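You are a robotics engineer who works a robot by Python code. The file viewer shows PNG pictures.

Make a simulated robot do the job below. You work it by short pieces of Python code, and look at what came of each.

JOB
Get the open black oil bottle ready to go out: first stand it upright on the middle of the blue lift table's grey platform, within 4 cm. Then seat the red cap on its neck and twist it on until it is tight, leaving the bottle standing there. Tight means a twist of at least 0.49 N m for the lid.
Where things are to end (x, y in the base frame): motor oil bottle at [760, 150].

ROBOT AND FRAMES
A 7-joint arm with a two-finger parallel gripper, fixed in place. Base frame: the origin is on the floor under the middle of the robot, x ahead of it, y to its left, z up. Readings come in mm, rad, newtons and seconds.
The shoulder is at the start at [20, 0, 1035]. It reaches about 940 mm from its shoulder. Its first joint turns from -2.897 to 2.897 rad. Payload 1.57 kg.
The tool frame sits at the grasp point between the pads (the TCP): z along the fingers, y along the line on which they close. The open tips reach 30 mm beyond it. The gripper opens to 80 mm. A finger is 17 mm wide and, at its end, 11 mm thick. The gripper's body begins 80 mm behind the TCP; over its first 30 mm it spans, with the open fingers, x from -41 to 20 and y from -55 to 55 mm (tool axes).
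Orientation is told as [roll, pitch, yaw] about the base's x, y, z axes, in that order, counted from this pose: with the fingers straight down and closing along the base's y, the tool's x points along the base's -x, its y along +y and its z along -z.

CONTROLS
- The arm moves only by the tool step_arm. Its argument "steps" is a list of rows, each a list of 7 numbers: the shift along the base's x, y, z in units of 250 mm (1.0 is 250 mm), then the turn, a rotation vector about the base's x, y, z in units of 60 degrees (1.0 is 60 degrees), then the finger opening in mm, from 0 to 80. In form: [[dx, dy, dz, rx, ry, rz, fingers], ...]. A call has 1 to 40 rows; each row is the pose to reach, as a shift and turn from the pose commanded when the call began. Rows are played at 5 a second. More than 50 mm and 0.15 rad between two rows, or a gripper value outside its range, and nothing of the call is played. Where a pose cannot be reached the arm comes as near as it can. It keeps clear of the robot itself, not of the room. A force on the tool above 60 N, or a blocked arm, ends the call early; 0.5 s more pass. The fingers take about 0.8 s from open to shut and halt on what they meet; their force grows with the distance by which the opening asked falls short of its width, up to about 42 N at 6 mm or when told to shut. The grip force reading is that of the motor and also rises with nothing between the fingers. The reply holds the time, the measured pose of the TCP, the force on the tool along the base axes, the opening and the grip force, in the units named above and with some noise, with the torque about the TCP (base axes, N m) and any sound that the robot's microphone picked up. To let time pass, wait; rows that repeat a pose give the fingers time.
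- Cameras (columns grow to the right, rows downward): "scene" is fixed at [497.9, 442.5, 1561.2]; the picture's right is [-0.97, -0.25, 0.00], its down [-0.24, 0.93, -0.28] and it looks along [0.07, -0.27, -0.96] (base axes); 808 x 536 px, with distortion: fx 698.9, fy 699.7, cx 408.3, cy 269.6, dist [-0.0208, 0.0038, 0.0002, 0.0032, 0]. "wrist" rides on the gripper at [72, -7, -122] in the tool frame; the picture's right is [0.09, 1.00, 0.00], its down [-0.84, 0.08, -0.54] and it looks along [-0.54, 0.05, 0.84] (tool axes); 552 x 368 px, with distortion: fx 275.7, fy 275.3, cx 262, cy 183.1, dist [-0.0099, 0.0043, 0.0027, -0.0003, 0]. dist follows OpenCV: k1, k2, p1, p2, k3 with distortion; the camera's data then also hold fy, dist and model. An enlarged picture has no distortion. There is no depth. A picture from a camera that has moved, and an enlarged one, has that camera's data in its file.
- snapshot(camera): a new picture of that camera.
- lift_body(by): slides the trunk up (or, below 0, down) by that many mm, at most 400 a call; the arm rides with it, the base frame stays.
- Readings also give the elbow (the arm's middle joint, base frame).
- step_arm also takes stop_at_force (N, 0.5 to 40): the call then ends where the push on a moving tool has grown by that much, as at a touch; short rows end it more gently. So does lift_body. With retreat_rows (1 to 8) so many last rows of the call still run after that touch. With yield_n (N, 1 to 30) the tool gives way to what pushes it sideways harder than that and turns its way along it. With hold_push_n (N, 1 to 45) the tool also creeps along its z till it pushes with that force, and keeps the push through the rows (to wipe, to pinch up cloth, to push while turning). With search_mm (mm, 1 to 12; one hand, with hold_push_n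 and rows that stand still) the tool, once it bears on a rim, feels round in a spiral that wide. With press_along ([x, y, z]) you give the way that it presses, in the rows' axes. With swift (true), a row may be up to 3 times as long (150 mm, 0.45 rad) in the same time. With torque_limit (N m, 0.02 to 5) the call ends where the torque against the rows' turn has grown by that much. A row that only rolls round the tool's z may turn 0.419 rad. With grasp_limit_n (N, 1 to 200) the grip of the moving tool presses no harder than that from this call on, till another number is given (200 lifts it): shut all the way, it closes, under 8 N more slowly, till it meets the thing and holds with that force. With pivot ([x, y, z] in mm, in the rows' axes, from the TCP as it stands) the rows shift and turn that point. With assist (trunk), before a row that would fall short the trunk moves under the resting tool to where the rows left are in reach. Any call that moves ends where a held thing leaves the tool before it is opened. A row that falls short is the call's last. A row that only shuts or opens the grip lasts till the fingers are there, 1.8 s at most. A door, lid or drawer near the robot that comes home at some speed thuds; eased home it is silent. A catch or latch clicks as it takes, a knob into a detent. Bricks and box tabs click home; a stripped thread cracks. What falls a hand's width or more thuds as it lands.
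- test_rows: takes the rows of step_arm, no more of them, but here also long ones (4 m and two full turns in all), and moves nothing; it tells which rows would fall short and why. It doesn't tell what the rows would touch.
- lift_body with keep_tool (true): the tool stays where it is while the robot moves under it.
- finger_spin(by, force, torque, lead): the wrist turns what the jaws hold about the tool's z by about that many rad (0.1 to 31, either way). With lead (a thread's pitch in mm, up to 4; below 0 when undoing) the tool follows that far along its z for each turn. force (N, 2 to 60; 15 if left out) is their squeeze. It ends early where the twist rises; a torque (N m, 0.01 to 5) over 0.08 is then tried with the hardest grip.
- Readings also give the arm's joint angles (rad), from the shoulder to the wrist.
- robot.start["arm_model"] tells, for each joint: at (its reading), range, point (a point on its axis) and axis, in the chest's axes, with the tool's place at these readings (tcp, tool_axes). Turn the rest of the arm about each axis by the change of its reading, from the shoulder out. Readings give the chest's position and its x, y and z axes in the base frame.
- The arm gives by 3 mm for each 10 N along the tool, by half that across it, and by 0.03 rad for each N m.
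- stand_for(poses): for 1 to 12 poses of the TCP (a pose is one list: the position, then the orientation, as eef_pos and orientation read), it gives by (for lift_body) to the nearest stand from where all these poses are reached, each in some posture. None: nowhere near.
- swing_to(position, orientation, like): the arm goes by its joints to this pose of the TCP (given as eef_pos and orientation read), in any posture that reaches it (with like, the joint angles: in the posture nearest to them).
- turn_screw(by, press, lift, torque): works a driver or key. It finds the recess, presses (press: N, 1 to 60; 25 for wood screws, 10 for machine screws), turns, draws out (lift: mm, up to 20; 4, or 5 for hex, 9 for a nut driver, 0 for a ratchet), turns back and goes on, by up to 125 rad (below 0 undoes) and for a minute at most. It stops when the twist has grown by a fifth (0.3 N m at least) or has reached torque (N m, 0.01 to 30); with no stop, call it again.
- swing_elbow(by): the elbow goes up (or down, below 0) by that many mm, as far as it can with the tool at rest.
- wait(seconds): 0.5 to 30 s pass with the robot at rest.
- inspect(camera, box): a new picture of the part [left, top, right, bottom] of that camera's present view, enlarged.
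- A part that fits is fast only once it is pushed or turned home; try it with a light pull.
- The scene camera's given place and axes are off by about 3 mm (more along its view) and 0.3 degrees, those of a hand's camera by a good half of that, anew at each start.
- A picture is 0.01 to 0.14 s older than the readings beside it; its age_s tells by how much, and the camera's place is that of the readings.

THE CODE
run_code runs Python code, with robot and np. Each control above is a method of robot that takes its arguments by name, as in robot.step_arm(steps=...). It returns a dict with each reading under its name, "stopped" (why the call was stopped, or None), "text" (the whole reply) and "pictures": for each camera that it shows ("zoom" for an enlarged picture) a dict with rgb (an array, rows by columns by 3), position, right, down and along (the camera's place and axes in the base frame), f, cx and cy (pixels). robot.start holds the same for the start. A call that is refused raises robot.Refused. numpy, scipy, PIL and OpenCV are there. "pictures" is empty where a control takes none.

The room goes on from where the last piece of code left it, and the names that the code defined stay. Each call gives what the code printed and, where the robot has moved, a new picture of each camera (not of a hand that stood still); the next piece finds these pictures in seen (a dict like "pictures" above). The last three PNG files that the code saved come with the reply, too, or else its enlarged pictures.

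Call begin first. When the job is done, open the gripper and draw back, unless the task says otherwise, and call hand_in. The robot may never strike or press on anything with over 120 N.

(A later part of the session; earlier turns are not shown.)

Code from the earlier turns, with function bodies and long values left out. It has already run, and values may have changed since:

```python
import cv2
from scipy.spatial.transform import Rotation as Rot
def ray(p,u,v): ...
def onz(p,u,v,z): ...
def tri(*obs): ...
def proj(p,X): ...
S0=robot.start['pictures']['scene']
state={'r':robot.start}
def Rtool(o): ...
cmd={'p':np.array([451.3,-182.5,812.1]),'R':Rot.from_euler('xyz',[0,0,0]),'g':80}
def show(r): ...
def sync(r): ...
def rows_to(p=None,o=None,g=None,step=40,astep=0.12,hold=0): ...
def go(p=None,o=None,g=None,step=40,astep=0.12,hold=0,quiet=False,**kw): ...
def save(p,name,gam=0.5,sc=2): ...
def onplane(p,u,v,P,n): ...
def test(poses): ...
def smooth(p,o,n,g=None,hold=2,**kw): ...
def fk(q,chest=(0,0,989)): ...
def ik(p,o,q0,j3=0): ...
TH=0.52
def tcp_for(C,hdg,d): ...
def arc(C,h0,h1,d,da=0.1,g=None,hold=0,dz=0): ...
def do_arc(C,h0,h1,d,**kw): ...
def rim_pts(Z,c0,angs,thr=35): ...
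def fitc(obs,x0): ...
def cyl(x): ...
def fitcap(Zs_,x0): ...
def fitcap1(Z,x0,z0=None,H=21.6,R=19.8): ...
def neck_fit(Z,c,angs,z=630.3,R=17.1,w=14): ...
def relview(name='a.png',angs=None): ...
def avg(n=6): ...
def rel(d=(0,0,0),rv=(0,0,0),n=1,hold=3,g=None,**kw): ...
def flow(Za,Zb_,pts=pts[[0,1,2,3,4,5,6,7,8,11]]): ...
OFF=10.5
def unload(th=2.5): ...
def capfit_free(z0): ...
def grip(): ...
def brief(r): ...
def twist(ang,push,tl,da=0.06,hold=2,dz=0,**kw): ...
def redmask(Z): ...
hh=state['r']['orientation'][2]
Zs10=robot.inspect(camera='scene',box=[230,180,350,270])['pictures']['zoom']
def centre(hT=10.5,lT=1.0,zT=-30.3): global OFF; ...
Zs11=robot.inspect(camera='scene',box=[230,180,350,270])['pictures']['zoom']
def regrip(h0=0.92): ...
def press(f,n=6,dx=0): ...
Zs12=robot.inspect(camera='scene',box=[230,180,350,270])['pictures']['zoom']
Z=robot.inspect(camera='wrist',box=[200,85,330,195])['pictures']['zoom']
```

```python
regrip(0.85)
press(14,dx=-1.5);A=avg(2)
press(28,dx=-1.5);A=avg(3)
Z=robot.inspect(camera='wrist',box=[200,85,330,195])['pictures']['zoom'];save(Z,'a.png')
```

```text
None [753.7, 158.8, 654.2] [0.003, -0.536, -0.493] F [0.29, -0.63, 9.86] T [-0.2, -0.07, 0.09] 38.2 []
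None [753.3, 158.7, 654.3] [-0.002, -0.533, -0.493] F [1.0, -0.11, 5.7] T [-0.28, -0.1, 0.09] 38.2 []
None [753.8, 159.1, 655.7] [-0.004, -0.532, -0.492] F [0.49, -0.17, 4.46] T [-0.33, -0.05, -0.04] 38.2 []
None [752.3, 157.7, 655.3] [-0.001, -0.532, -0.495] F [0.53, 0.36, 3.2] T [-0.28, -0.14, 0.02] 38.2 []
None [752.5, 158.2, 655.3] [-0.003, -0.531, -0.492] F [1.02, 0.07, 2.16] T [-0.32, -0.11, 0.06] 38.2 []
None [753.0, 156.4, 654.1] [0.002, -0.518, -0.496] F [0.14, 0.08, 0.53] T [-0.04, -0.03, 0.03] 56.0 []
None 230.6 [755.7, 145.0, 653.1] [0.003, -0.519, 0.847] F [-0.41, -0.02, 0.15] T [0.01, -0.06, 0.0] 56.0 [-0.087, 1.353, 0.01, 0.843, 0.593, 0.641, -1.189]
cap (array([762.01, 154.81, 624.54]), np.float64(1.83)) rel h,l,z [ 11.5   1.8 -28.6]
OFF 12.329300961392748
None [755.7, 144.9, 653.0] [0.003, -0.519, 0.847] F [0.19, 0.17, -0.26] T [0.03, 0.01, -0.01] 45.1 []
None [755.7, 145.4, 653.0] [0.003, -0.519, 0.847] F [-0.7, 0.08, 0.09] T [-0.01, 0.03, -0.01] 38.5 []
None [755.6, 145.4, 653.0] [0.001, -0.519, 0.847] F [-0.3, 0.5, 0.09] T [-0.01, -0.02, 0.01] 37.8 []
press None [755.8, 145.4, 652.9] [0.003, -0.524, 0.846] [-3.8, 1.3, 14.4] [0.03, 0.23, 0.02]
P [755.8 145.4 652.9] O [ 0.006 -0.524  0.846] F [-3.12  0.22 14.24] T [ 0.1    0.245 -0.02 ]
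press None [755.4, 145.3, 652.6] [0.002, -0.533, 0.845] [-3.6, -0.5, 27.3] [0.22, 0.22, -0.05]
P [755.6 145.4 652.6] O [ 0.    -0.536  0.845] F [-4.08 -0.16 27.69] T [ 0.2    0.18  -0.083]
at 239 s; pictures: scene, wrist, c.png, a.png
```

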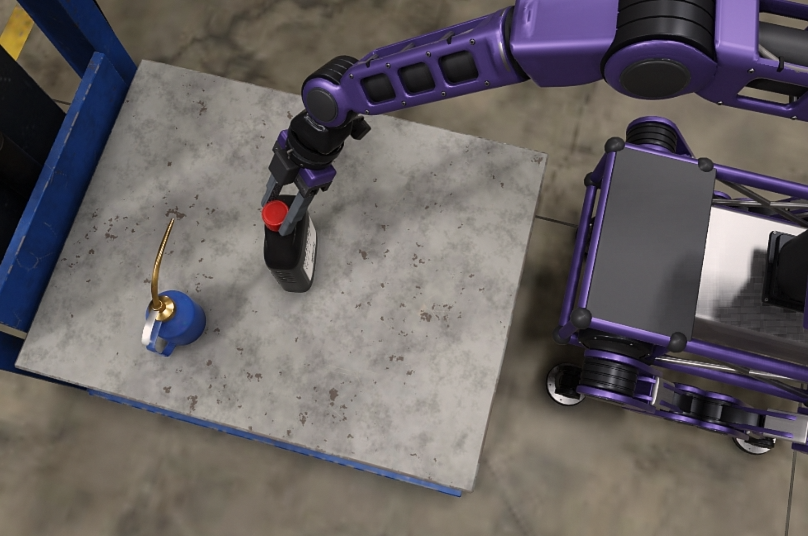

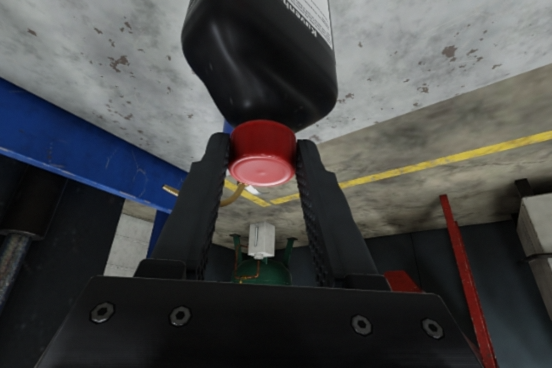

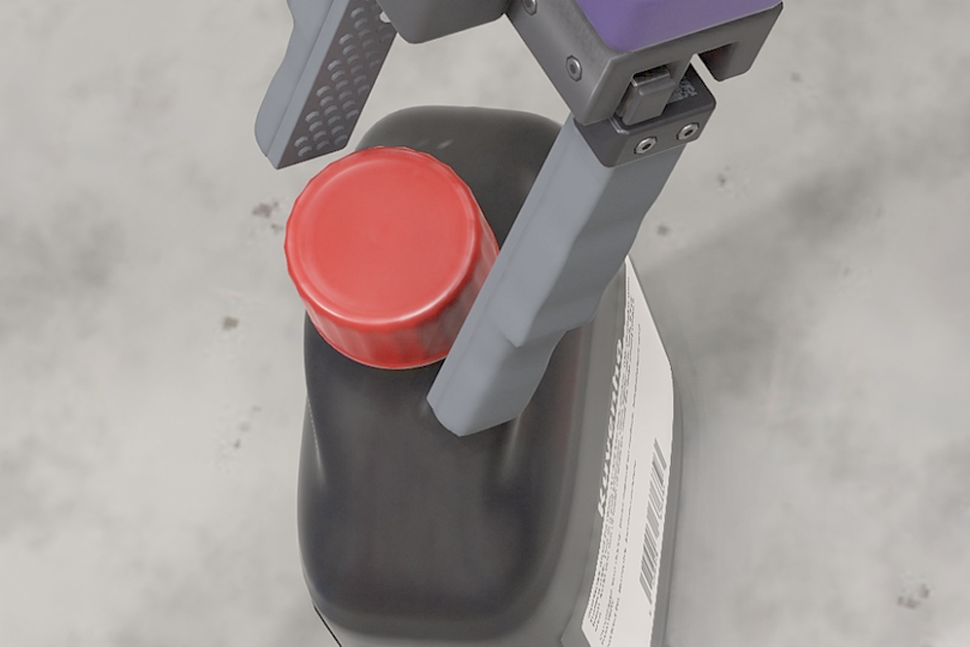

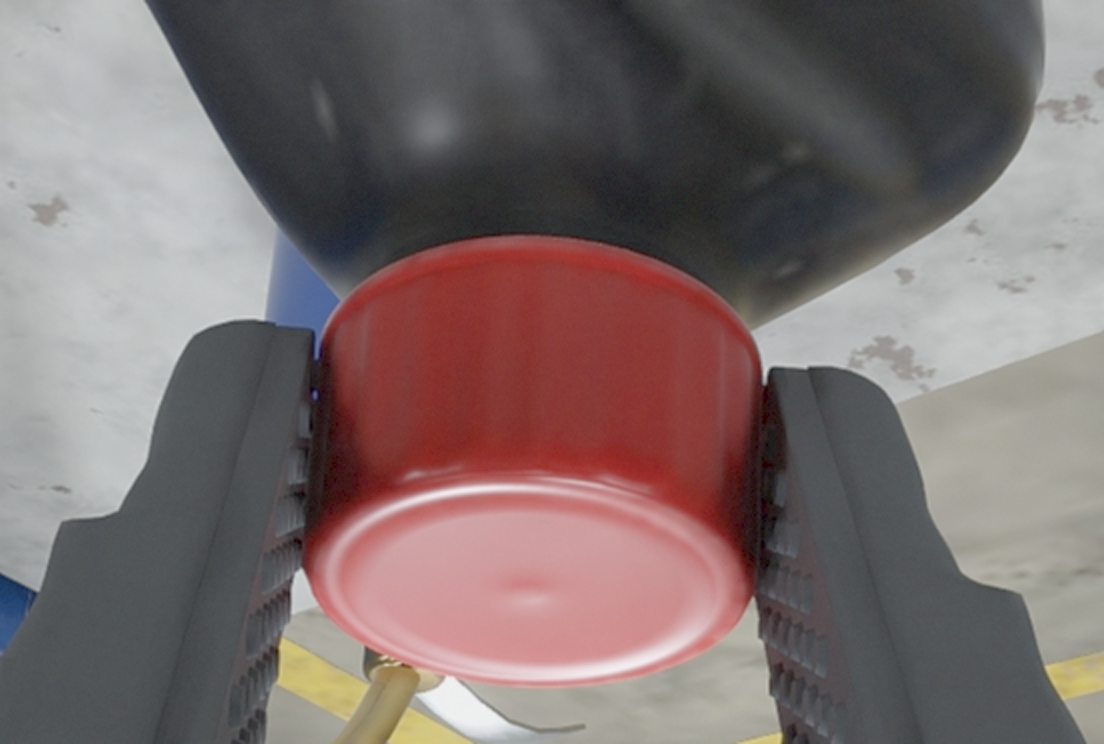

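```python
def axis_torque(A):
    P,O,F,T_=A;hh=O[2];c=OFF*np.array([np.cos(hh),np.sin(hh)])/1000
    tz=T_[2]-(c[0]*F[1]-c[1]*F[0])
    N=F[2]+5.7;rz=-(P[2]-420)/1000
    ry=(T_[0]+rz*F[1]+5.7*c[1])/N; rx=(-T_[1]+rz*F[0]+5.7*c[0])/N
    print('   twist about cap %.3f  per N %.1f mm; centre of pressure rel. axis'%(tz,1000*tz/N),np.round(1000*(np.array([rx,ry])-c),1));return tz
press(42,n=8,dx=-3.5);A=avg(3);axis_torque(A)
ZA=[robot.inspect(camera='scene',box=[240,190,350,300])['pictures']['zoom']]
WA=[robot.snapshot(camera='wrist')['pictures']['wrist']]
for i in range(3):
    r=twist(-0.1,42,0.55,da=0.02,hold=1)
    A=avg(3);tz=axis_torque(A)
    ZA.append(robot.inspect(camera='scene',box=[240,190,350,300])['pictures']['zoom'])
    WA.append(robot.snapshot(camera='wrist')['pictures']['wrist'])
    if r['stopped'] or tz>0.58:break
save({'rgb':np.hstack([z['rgb'][:,150:650] for z in ZA])},'a.png',sc=0.8)
save({'rgb':np.hstack([z['rgb'][:200,160:370] for z in WA])},'b.png',sc=2)
```

```text
press None [755.9, 145.2, 654.9] [-0.006, -0.553, 0.847] [-3.8, -0.4, 42.4] [0.31, -0.01, -0.1]
P [755.8 145.2 654.9] O [-0.009 -0.553  0.848] F [-2.5  -0.08 40.97] T [ 0.37  -0.067 -0.077]
   twist about cap -0.099  per N -2.1 mm; centre of pressure rel. axis [6.9 0.2]
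None 245.3 [754.1, 146.1, 653.2] [-0.008, -0.561, 0.769] F [-2.7, 0.1, 40.7] T [0.33, -0.09, 0.42] 37.8 [-0.082, 1.326, 0.04, 0.929, 0.627, 0.524, -1.175]
P [754.1 146.2 653.1] O [-0.005 -0.561  0.765] F [-1.31 -0.51 40.84] T [ 0.42  -0.113  0.31 ]
   twist about cap 0.303  per N 6.5 mm; centre of pressure rel. axis [1.2 4.1]
None 249.1 [753.8, 146.5, 651.2] [-0.008, -0.56, 0.673] F [-3.1, -1.0, 42.9] T [0.45, -0.32, 0.5] 37.8 [-0.112, 1.306, 0.012, 0.976, 0.648, 0.456, -1.089]
P [753.7 146.5 651.2] O [-0.009 -0.563  0.67 ] F [-3.12 -0.3  41.74] T [ 0.433 -0.273  0.393]
   twist about cap 0.372  per N 7.8 mm; centre of pressure rel. axis [12.5  3.9]
None 253.2 [753.4, 150.2, 652.1] [-0.009, -0.566, 0.569] F [-1.0, 0.6, 42.5] T [0.32, -0.38, 0.61] 37.8 [-0.143, 1.285, -0.019, 1.025, 0.67, 0.384, -0.997]
P [753.3 150.2 652.1] O [-0.004 -0.565  0.566] F [-0.72  0.27 42.04] T [ 0.35  -0.28   0.497]
   twist about cap 0.489  per N 10.2 mm; centre of pressure rel. axis [0.2 0.2]
at 255 s; pictures: scene, wrist, a.png, b.png
```

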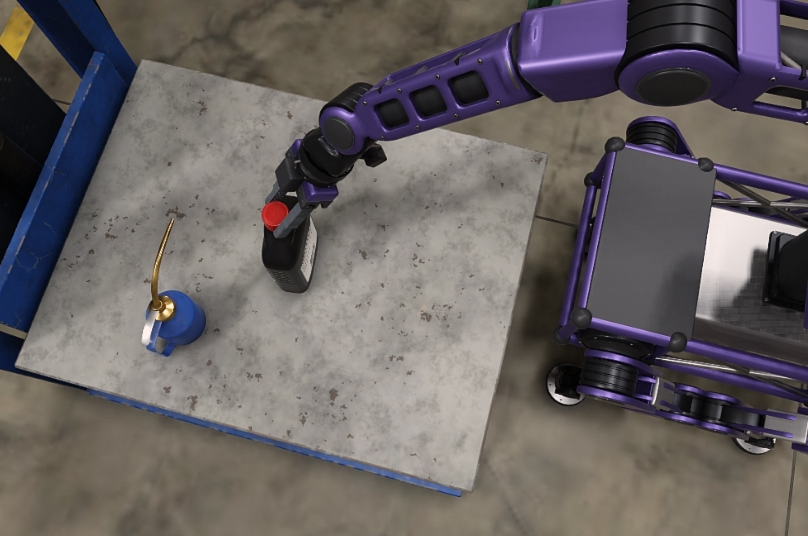

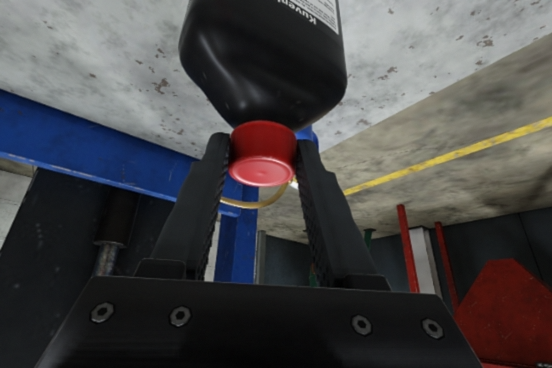

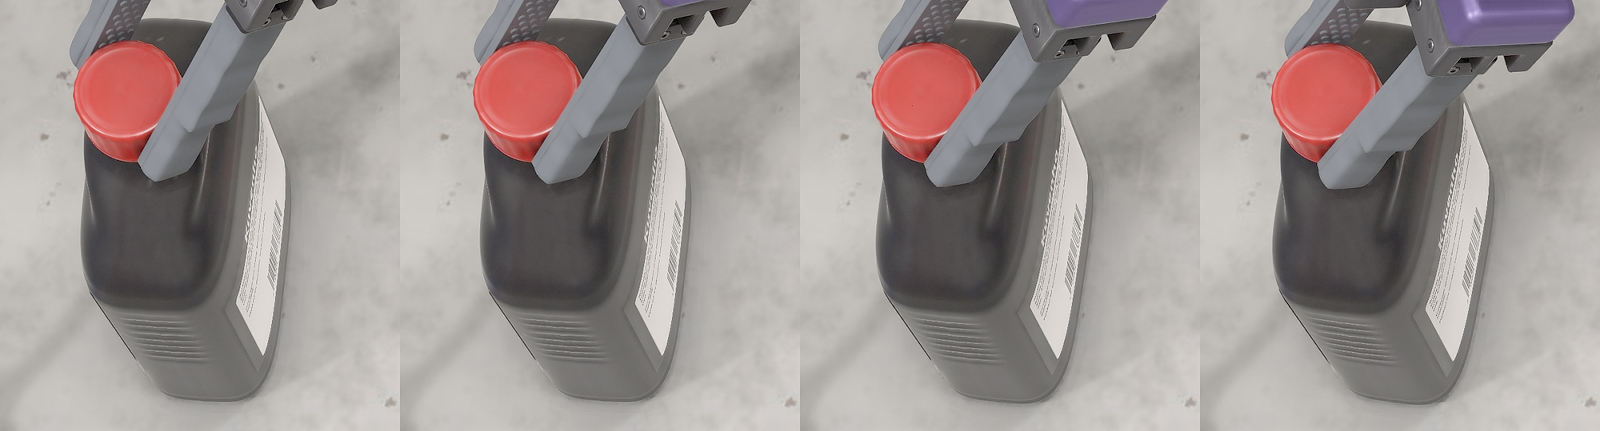

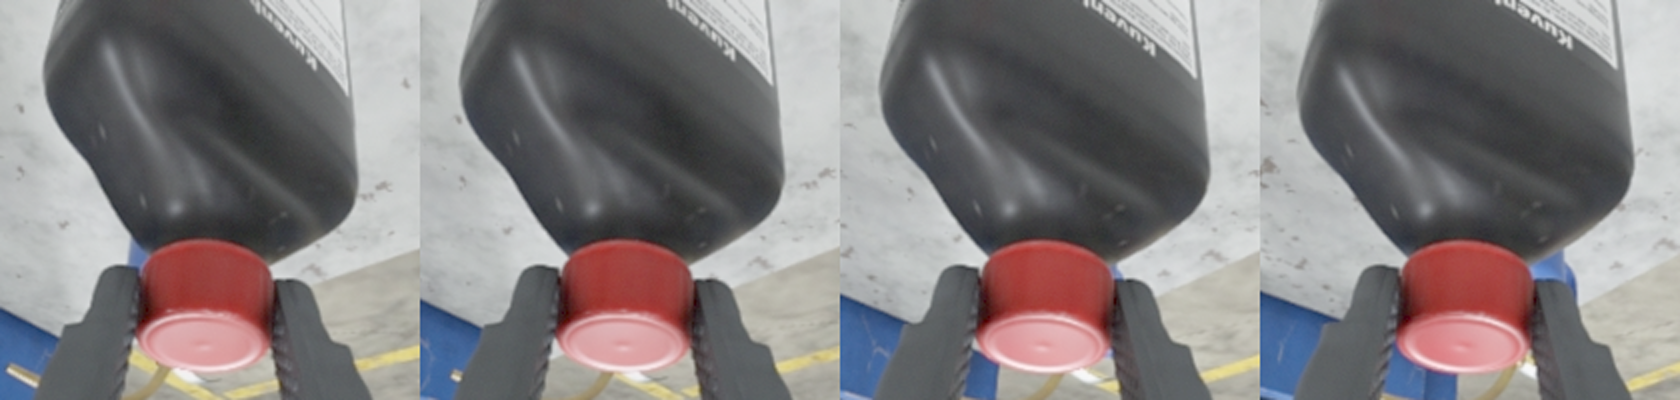

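```python
def bottle_yaw(Z):
    g=Z['rgb'].astype(float).mean(2);m=(g<42).astype(np.uint8)
    return None
for i in range(2):
    r=twist(-0.1,45,0.3,da=0.02,hold=1)
    pk=r['wrist_torque'][2]
    A=avg(4);tz=axis_torque(A)
    ZA.append(robot.inspect(camera='scene',box=[240,190,350,300])['pictures']['zoom'])
    WA.append(robot.snapshot(camera='wrist')['pictures']['wrist'])
    if r['stopped'] or tz>0.57 or pk>0.72:break
save({'rgb':np.hstack([z['rgb'][:,150:650] for z in ZA[-3:]])},'a.png',sc=1)
save({'rgb':np.hstack([z['rgb'][:200,160:370] for z in WA[-3:]])},'b.png',sc=2.4)
```

```text
None 257.2 [753.6, 151.3, 652.7] [-0.006, -0.565, 0.472] F [-1.0, 0.5, 44.1] T [0.25, -0.26, 0.65] 37.8 [-0.19, 1.278, -0.075, 1.047, 0.689, 0.346, -0.881]
P [753.7 151.3 652.7] O [-0.005 -0.566  0.467] F [-0.42  0.12 44.13] T [ 0.258 -0.275  0.513]
   twist about cap 0.509  per N 10.2 mm; centre of pressure rel. axis [-2.3 -0.3]
None 261.6 [752.3, 151.3, 651.8] [-0.004, -0.568, 0.37] F [-1.6, -1.7, 45.4] T [0.29, -0.24, 0.63] 37.8 [-0.248, 1.271, -0.141, 1.072, 0.714, 0.302, -0.757]
P [752.4 151.3 651.8] O [-0.005 -0.57   0.365] F [-1.15 -0.38 45.27] T [ 0.315 -0.325  0.44 ]
   twist about cap 0.439  per N 8.6 mm; centre of pressure rel. axis [1.4 4. ]
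at 264 s; pictures: scene, wrist, a.png, b.png
```

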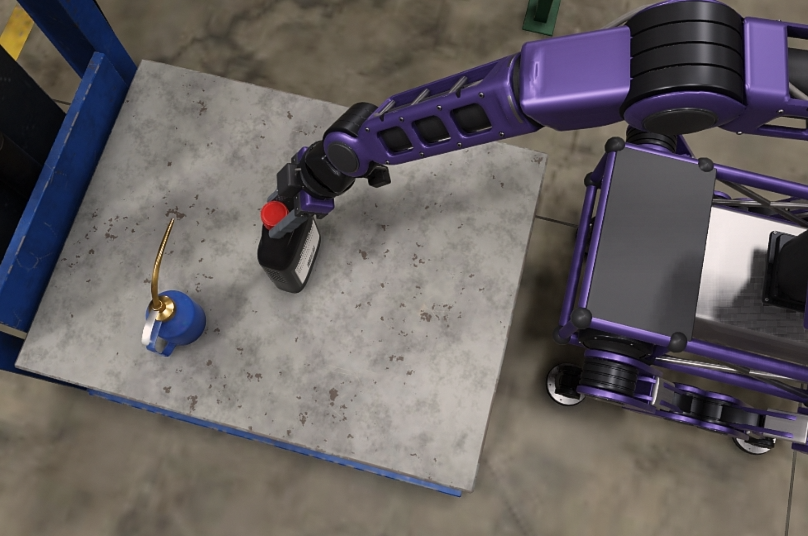

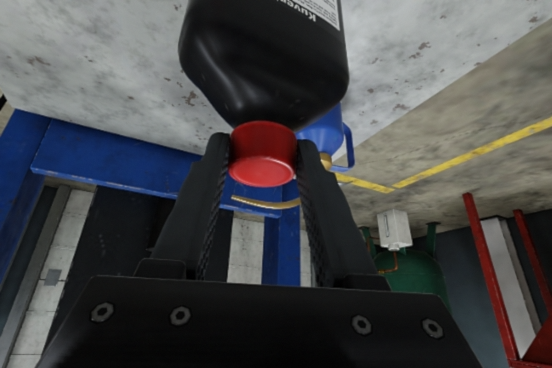

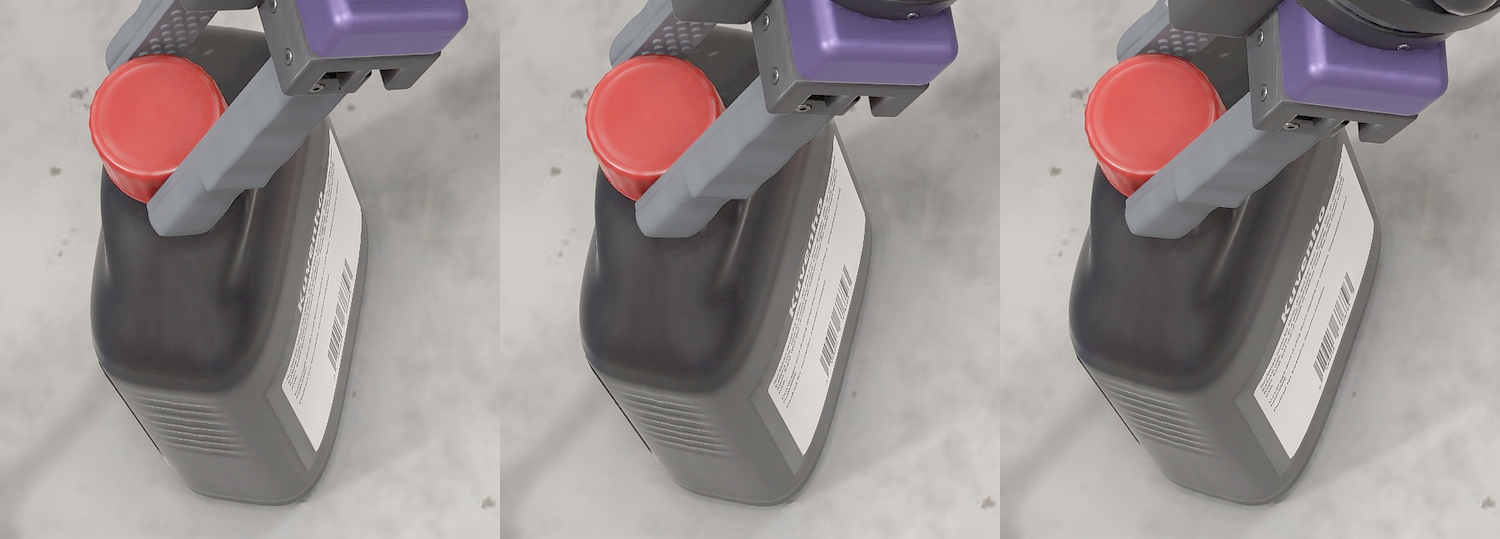

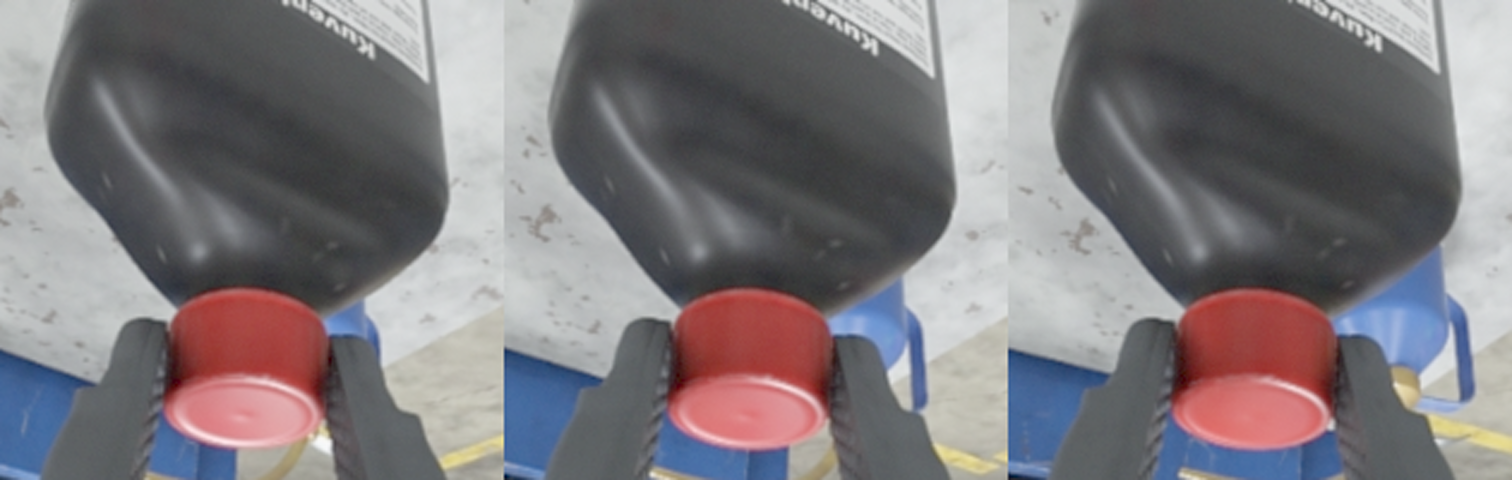

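```python
Za_=robot.inspect(camera='wrist',box=[170,0,360,200])['pictures']['zoom']
r=twist(-0.2,45,0.35,da=0.05,hold=0)
axis_torque([np.array(r[k]) for k in ('eef_pos','orientation','contact_force','wrist_torque')])
A=avg(4);tz=axis_torque(A)
Zb_=robot.inspect(camera='wrist',box=[170,0,360,200])['pictures']['zoom']
WA.append(robot.snapshot(camera='wrist')['pictures']['wrist'])
save({'rgb':np.hstack([Za_['rgb'],Zb_['rgb']])},'a.png',sc=1.4)
# label corner in the wrist view = turn of the bottle against the hand
for w in WA:
    g=w['rgb'][:70,270:345].astype(float).mean(2);m=(g>120).astype(np.uint8)
    n_,lab,st,ce=cv2.connectedComponentsWithStats(m,connectivity=4)
    print([tuple(int(x) for x in s) for s in st[1:] if s[4]>150])
```

```text
stopped in row 3: the torque grew by the amount asked; the commanded pose is now the measured one 264.9 [753.3, 153.4, 653.1] [-0.004, -0.566, 0.265] F [-1.4, -1.9, 3.9] T [0.06, 0.07, -0.04] 37.8 [-0.316, 1.267, -0.23, 1.086, 0.73, 0.288, -0.602]
  >> stopped in row 3: the torque grew by the amount asked; the commanded pose is now the measured one
   twist about cap -0.022  per N -2.3 mm; centre of pressure rel. axis [21.9 51.1]
P [753.4 153.3 653. ] O [-0.003 -0.568  0.264] F [-1.25 -1.21  4.42] T [ 0.002  0.018 -0.005]
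   twist about cap 0.005  per N 0.5 mm; centre of pressure rel. axis [21.7 26.7]
[(22, 0, 53, 70, 1647)]
[(22, 0, 45, 42, 848), (64, 0, 11, 70, 514)]
[(21, 0, 48, 39, 833), (67, 0, 8, 70, 315)]
[(20, 0, 49, 34, 753), (68, 0, 7, 56, 206)]
[(21, 0, 48, 32, 720)]
[(23, 0, 47, 30, 658)]
[(24, 0, 46, 30, 586)]
at 267 s; pictures: scene, wrist, a.png
```

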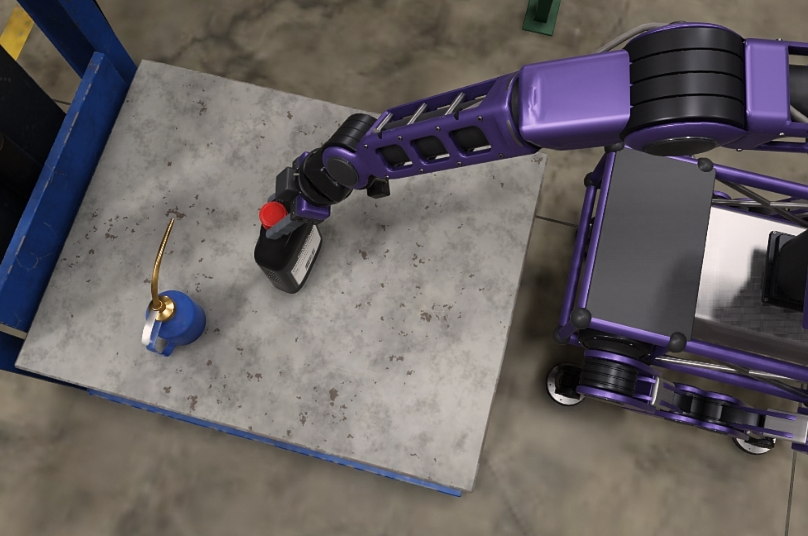

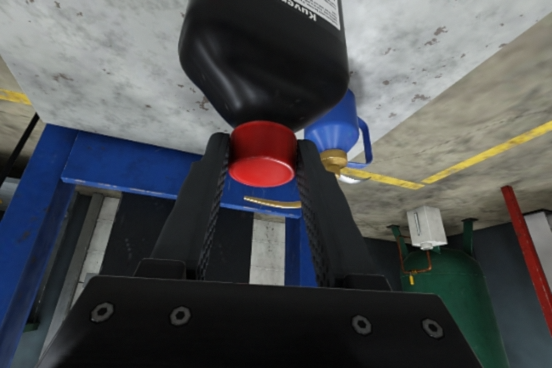

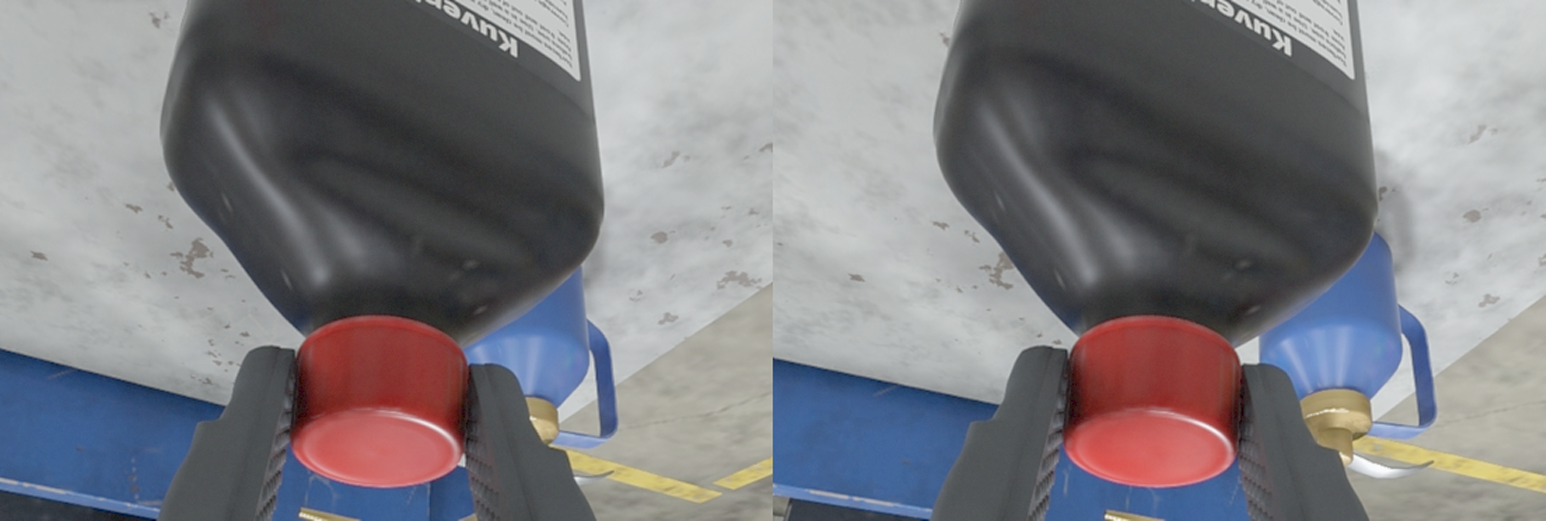

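```python
r=rel(g=50,hold=2)
r=rel(g=80,hold=2)
zt=Rtool(r['orientation'])[:,2]
r=rel(-zt*40,n=5,hold=1)
r=rel([-70,-20,-8],n=6,hold=4)
Zf1=robot.inspect(camera='wrist',box=[190,95,340,215])['pictures']['zoom']
Zf2=robot.inspect(camera='scene',box=[225,185,355,305])['pictures']['zoom']
print(fitcap1(Zf1,[763,154,624]))
print(fitcap([Zf1,Zf2],[763,154,624,646,19.8]))
save(Zf1,'a.png');save(Zf2,'b.png',sc=1.3)
```

```text
None [754.3, 154.8, 647.1] [-0.003, -0.566, 0.264] F [0.07, 0.16, 0.21] T [0.01, 0.0, 0.0] 50.3 []
None [755.1, 153.7, 649.1] [-0.003, -0.566, 0.264] F [0.11, 0.07, 0.03] T [0.02, 0.0, 0.0] 80.0 []
None [733.3, 150.3, 680.5] [-0.003, -0.566, 0.264] F [0.4, -0.5, -0.1] T [0.01, -0.01, 0.0] 80.0 []
None [664.1, 129.1, 672.9] [-0.003, -0.566, 0.264] F [0.0, 0.0, 0.13] T [-0.05, -0.02, -0.04] 80.0 []
(array([763.69, 157.58, 624.91]), np.float64(0.5))
(array([765.83, 157.05, 624.44, 646.38,  20.02]), np.float64(4.66))
at 274 s; pictures: scene, wrist, a.png, b.png
```

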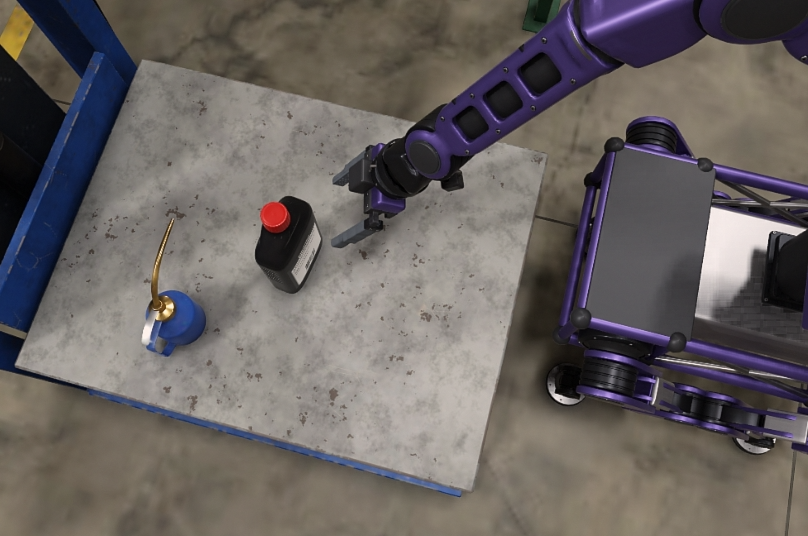

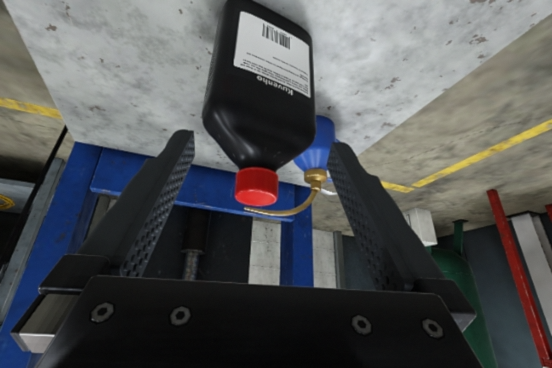

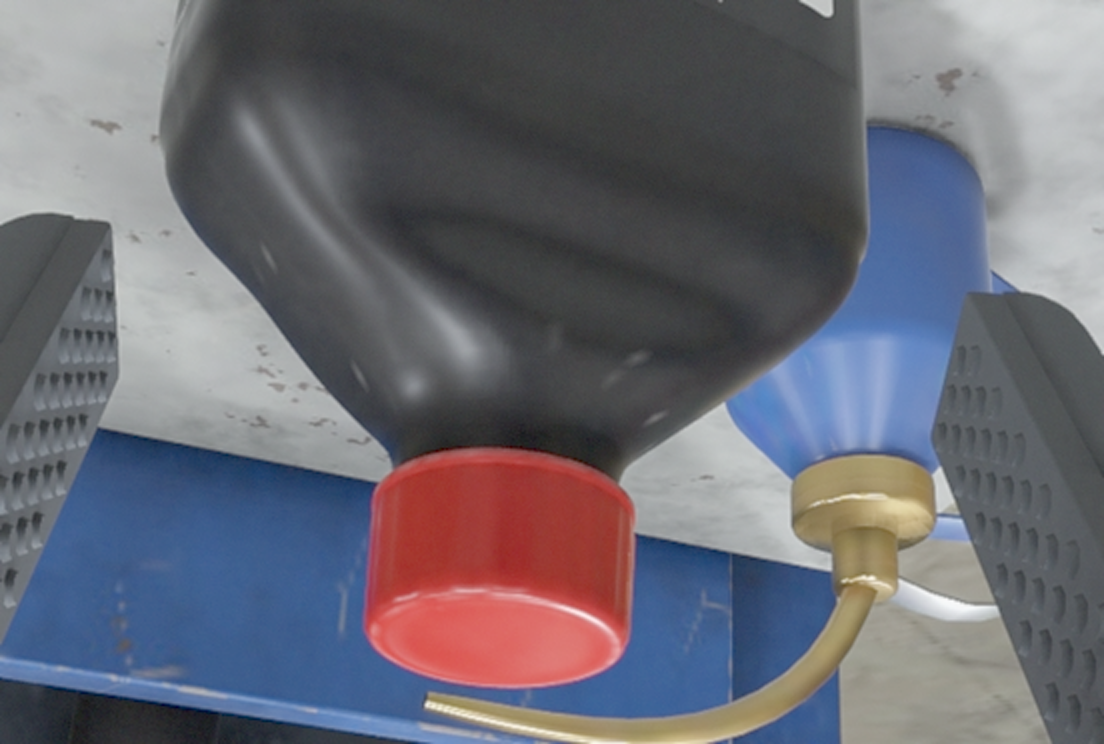

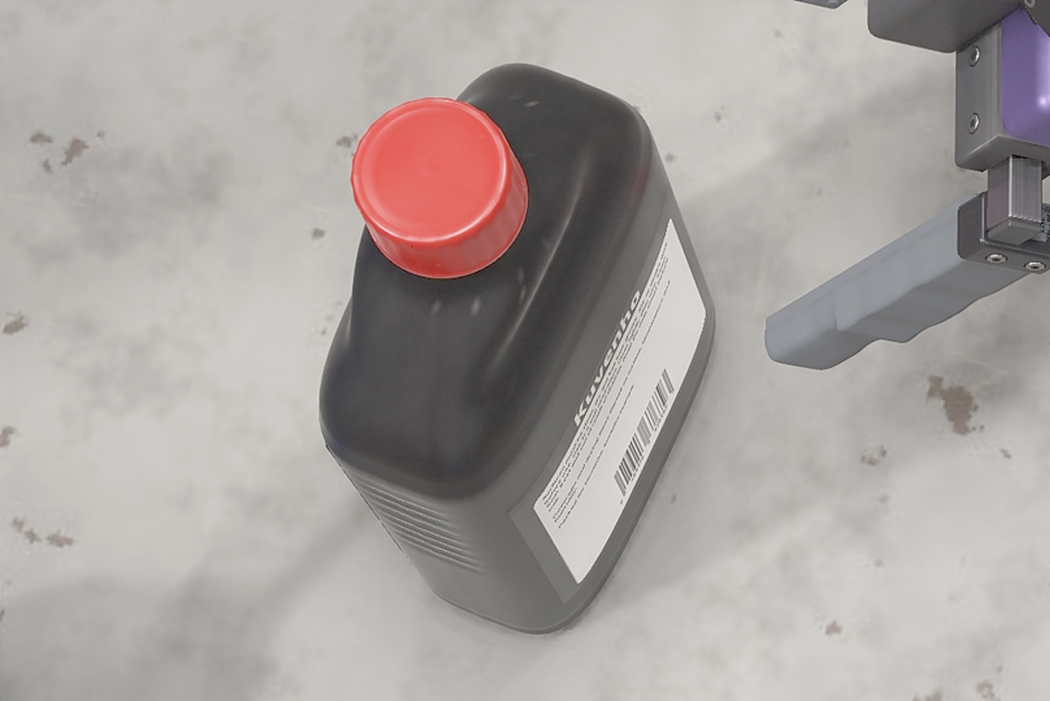

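```python
r=rel([-110,-120,110],n=8,hold=2)
r=robot.wait(seconds=3)
Zf3=robot.inspect(camera='scene',box=[225,185,355,305])['pictures']['zoom']
print((redmask(Zf3).mean(0)-redmask(Zf2).mean(0)).round(1))
S1=robot.snapshot(camera='scene')['pictures']['scene']
save({'rgb':np.hstack([S0['rgb'][200:370,120:230],S1['rgb'][200:370,120:230]])},'a.png',gam=0.8,sc=4)
```

```text
None [552.1, 8.5, 781.1] [-0.004, -0.568, 0.265] F [-0.53, -0.25, 0.45] T [0.01, 0.01, 0.03] 80.0 []
[ 0. -0.]
at 279 s; pictures: scene, wrist, a.png
```

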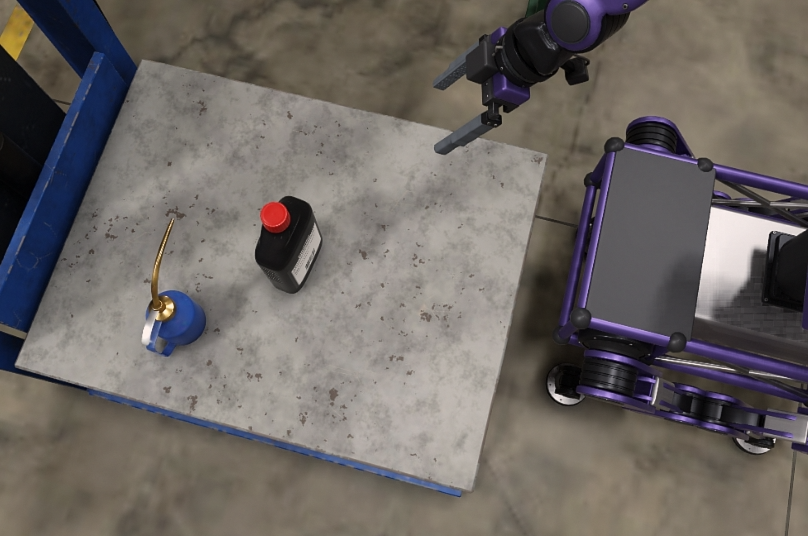

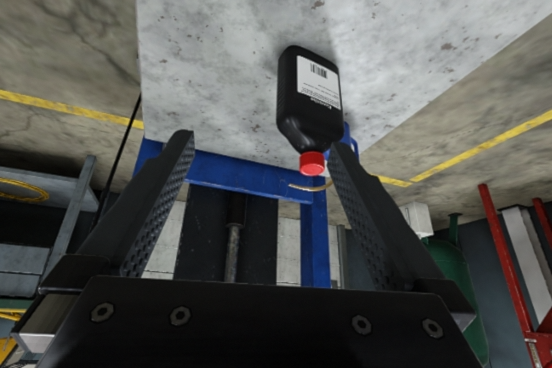

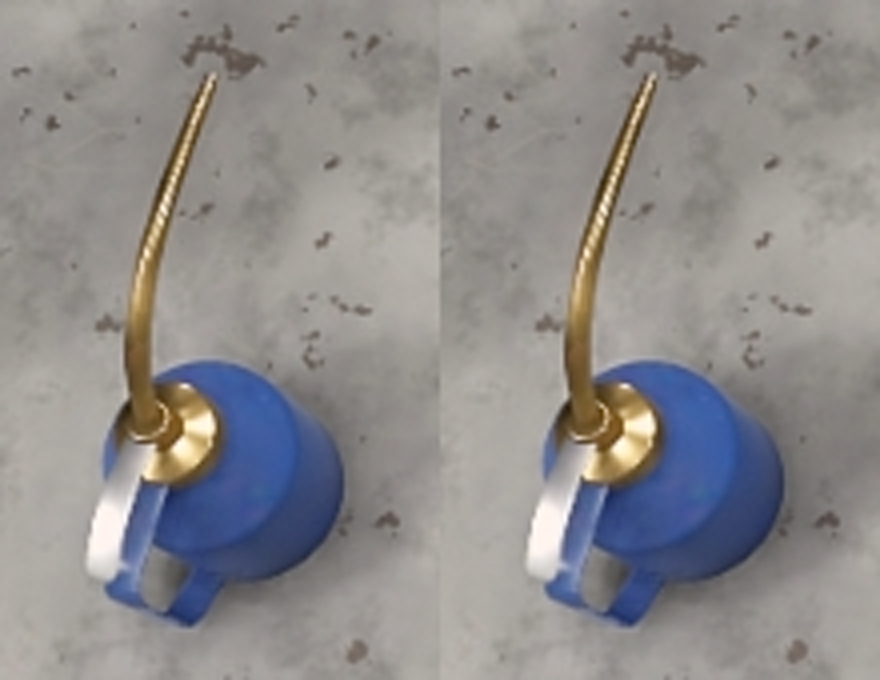

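Request:
hand_in()

```text
Handed in.
```

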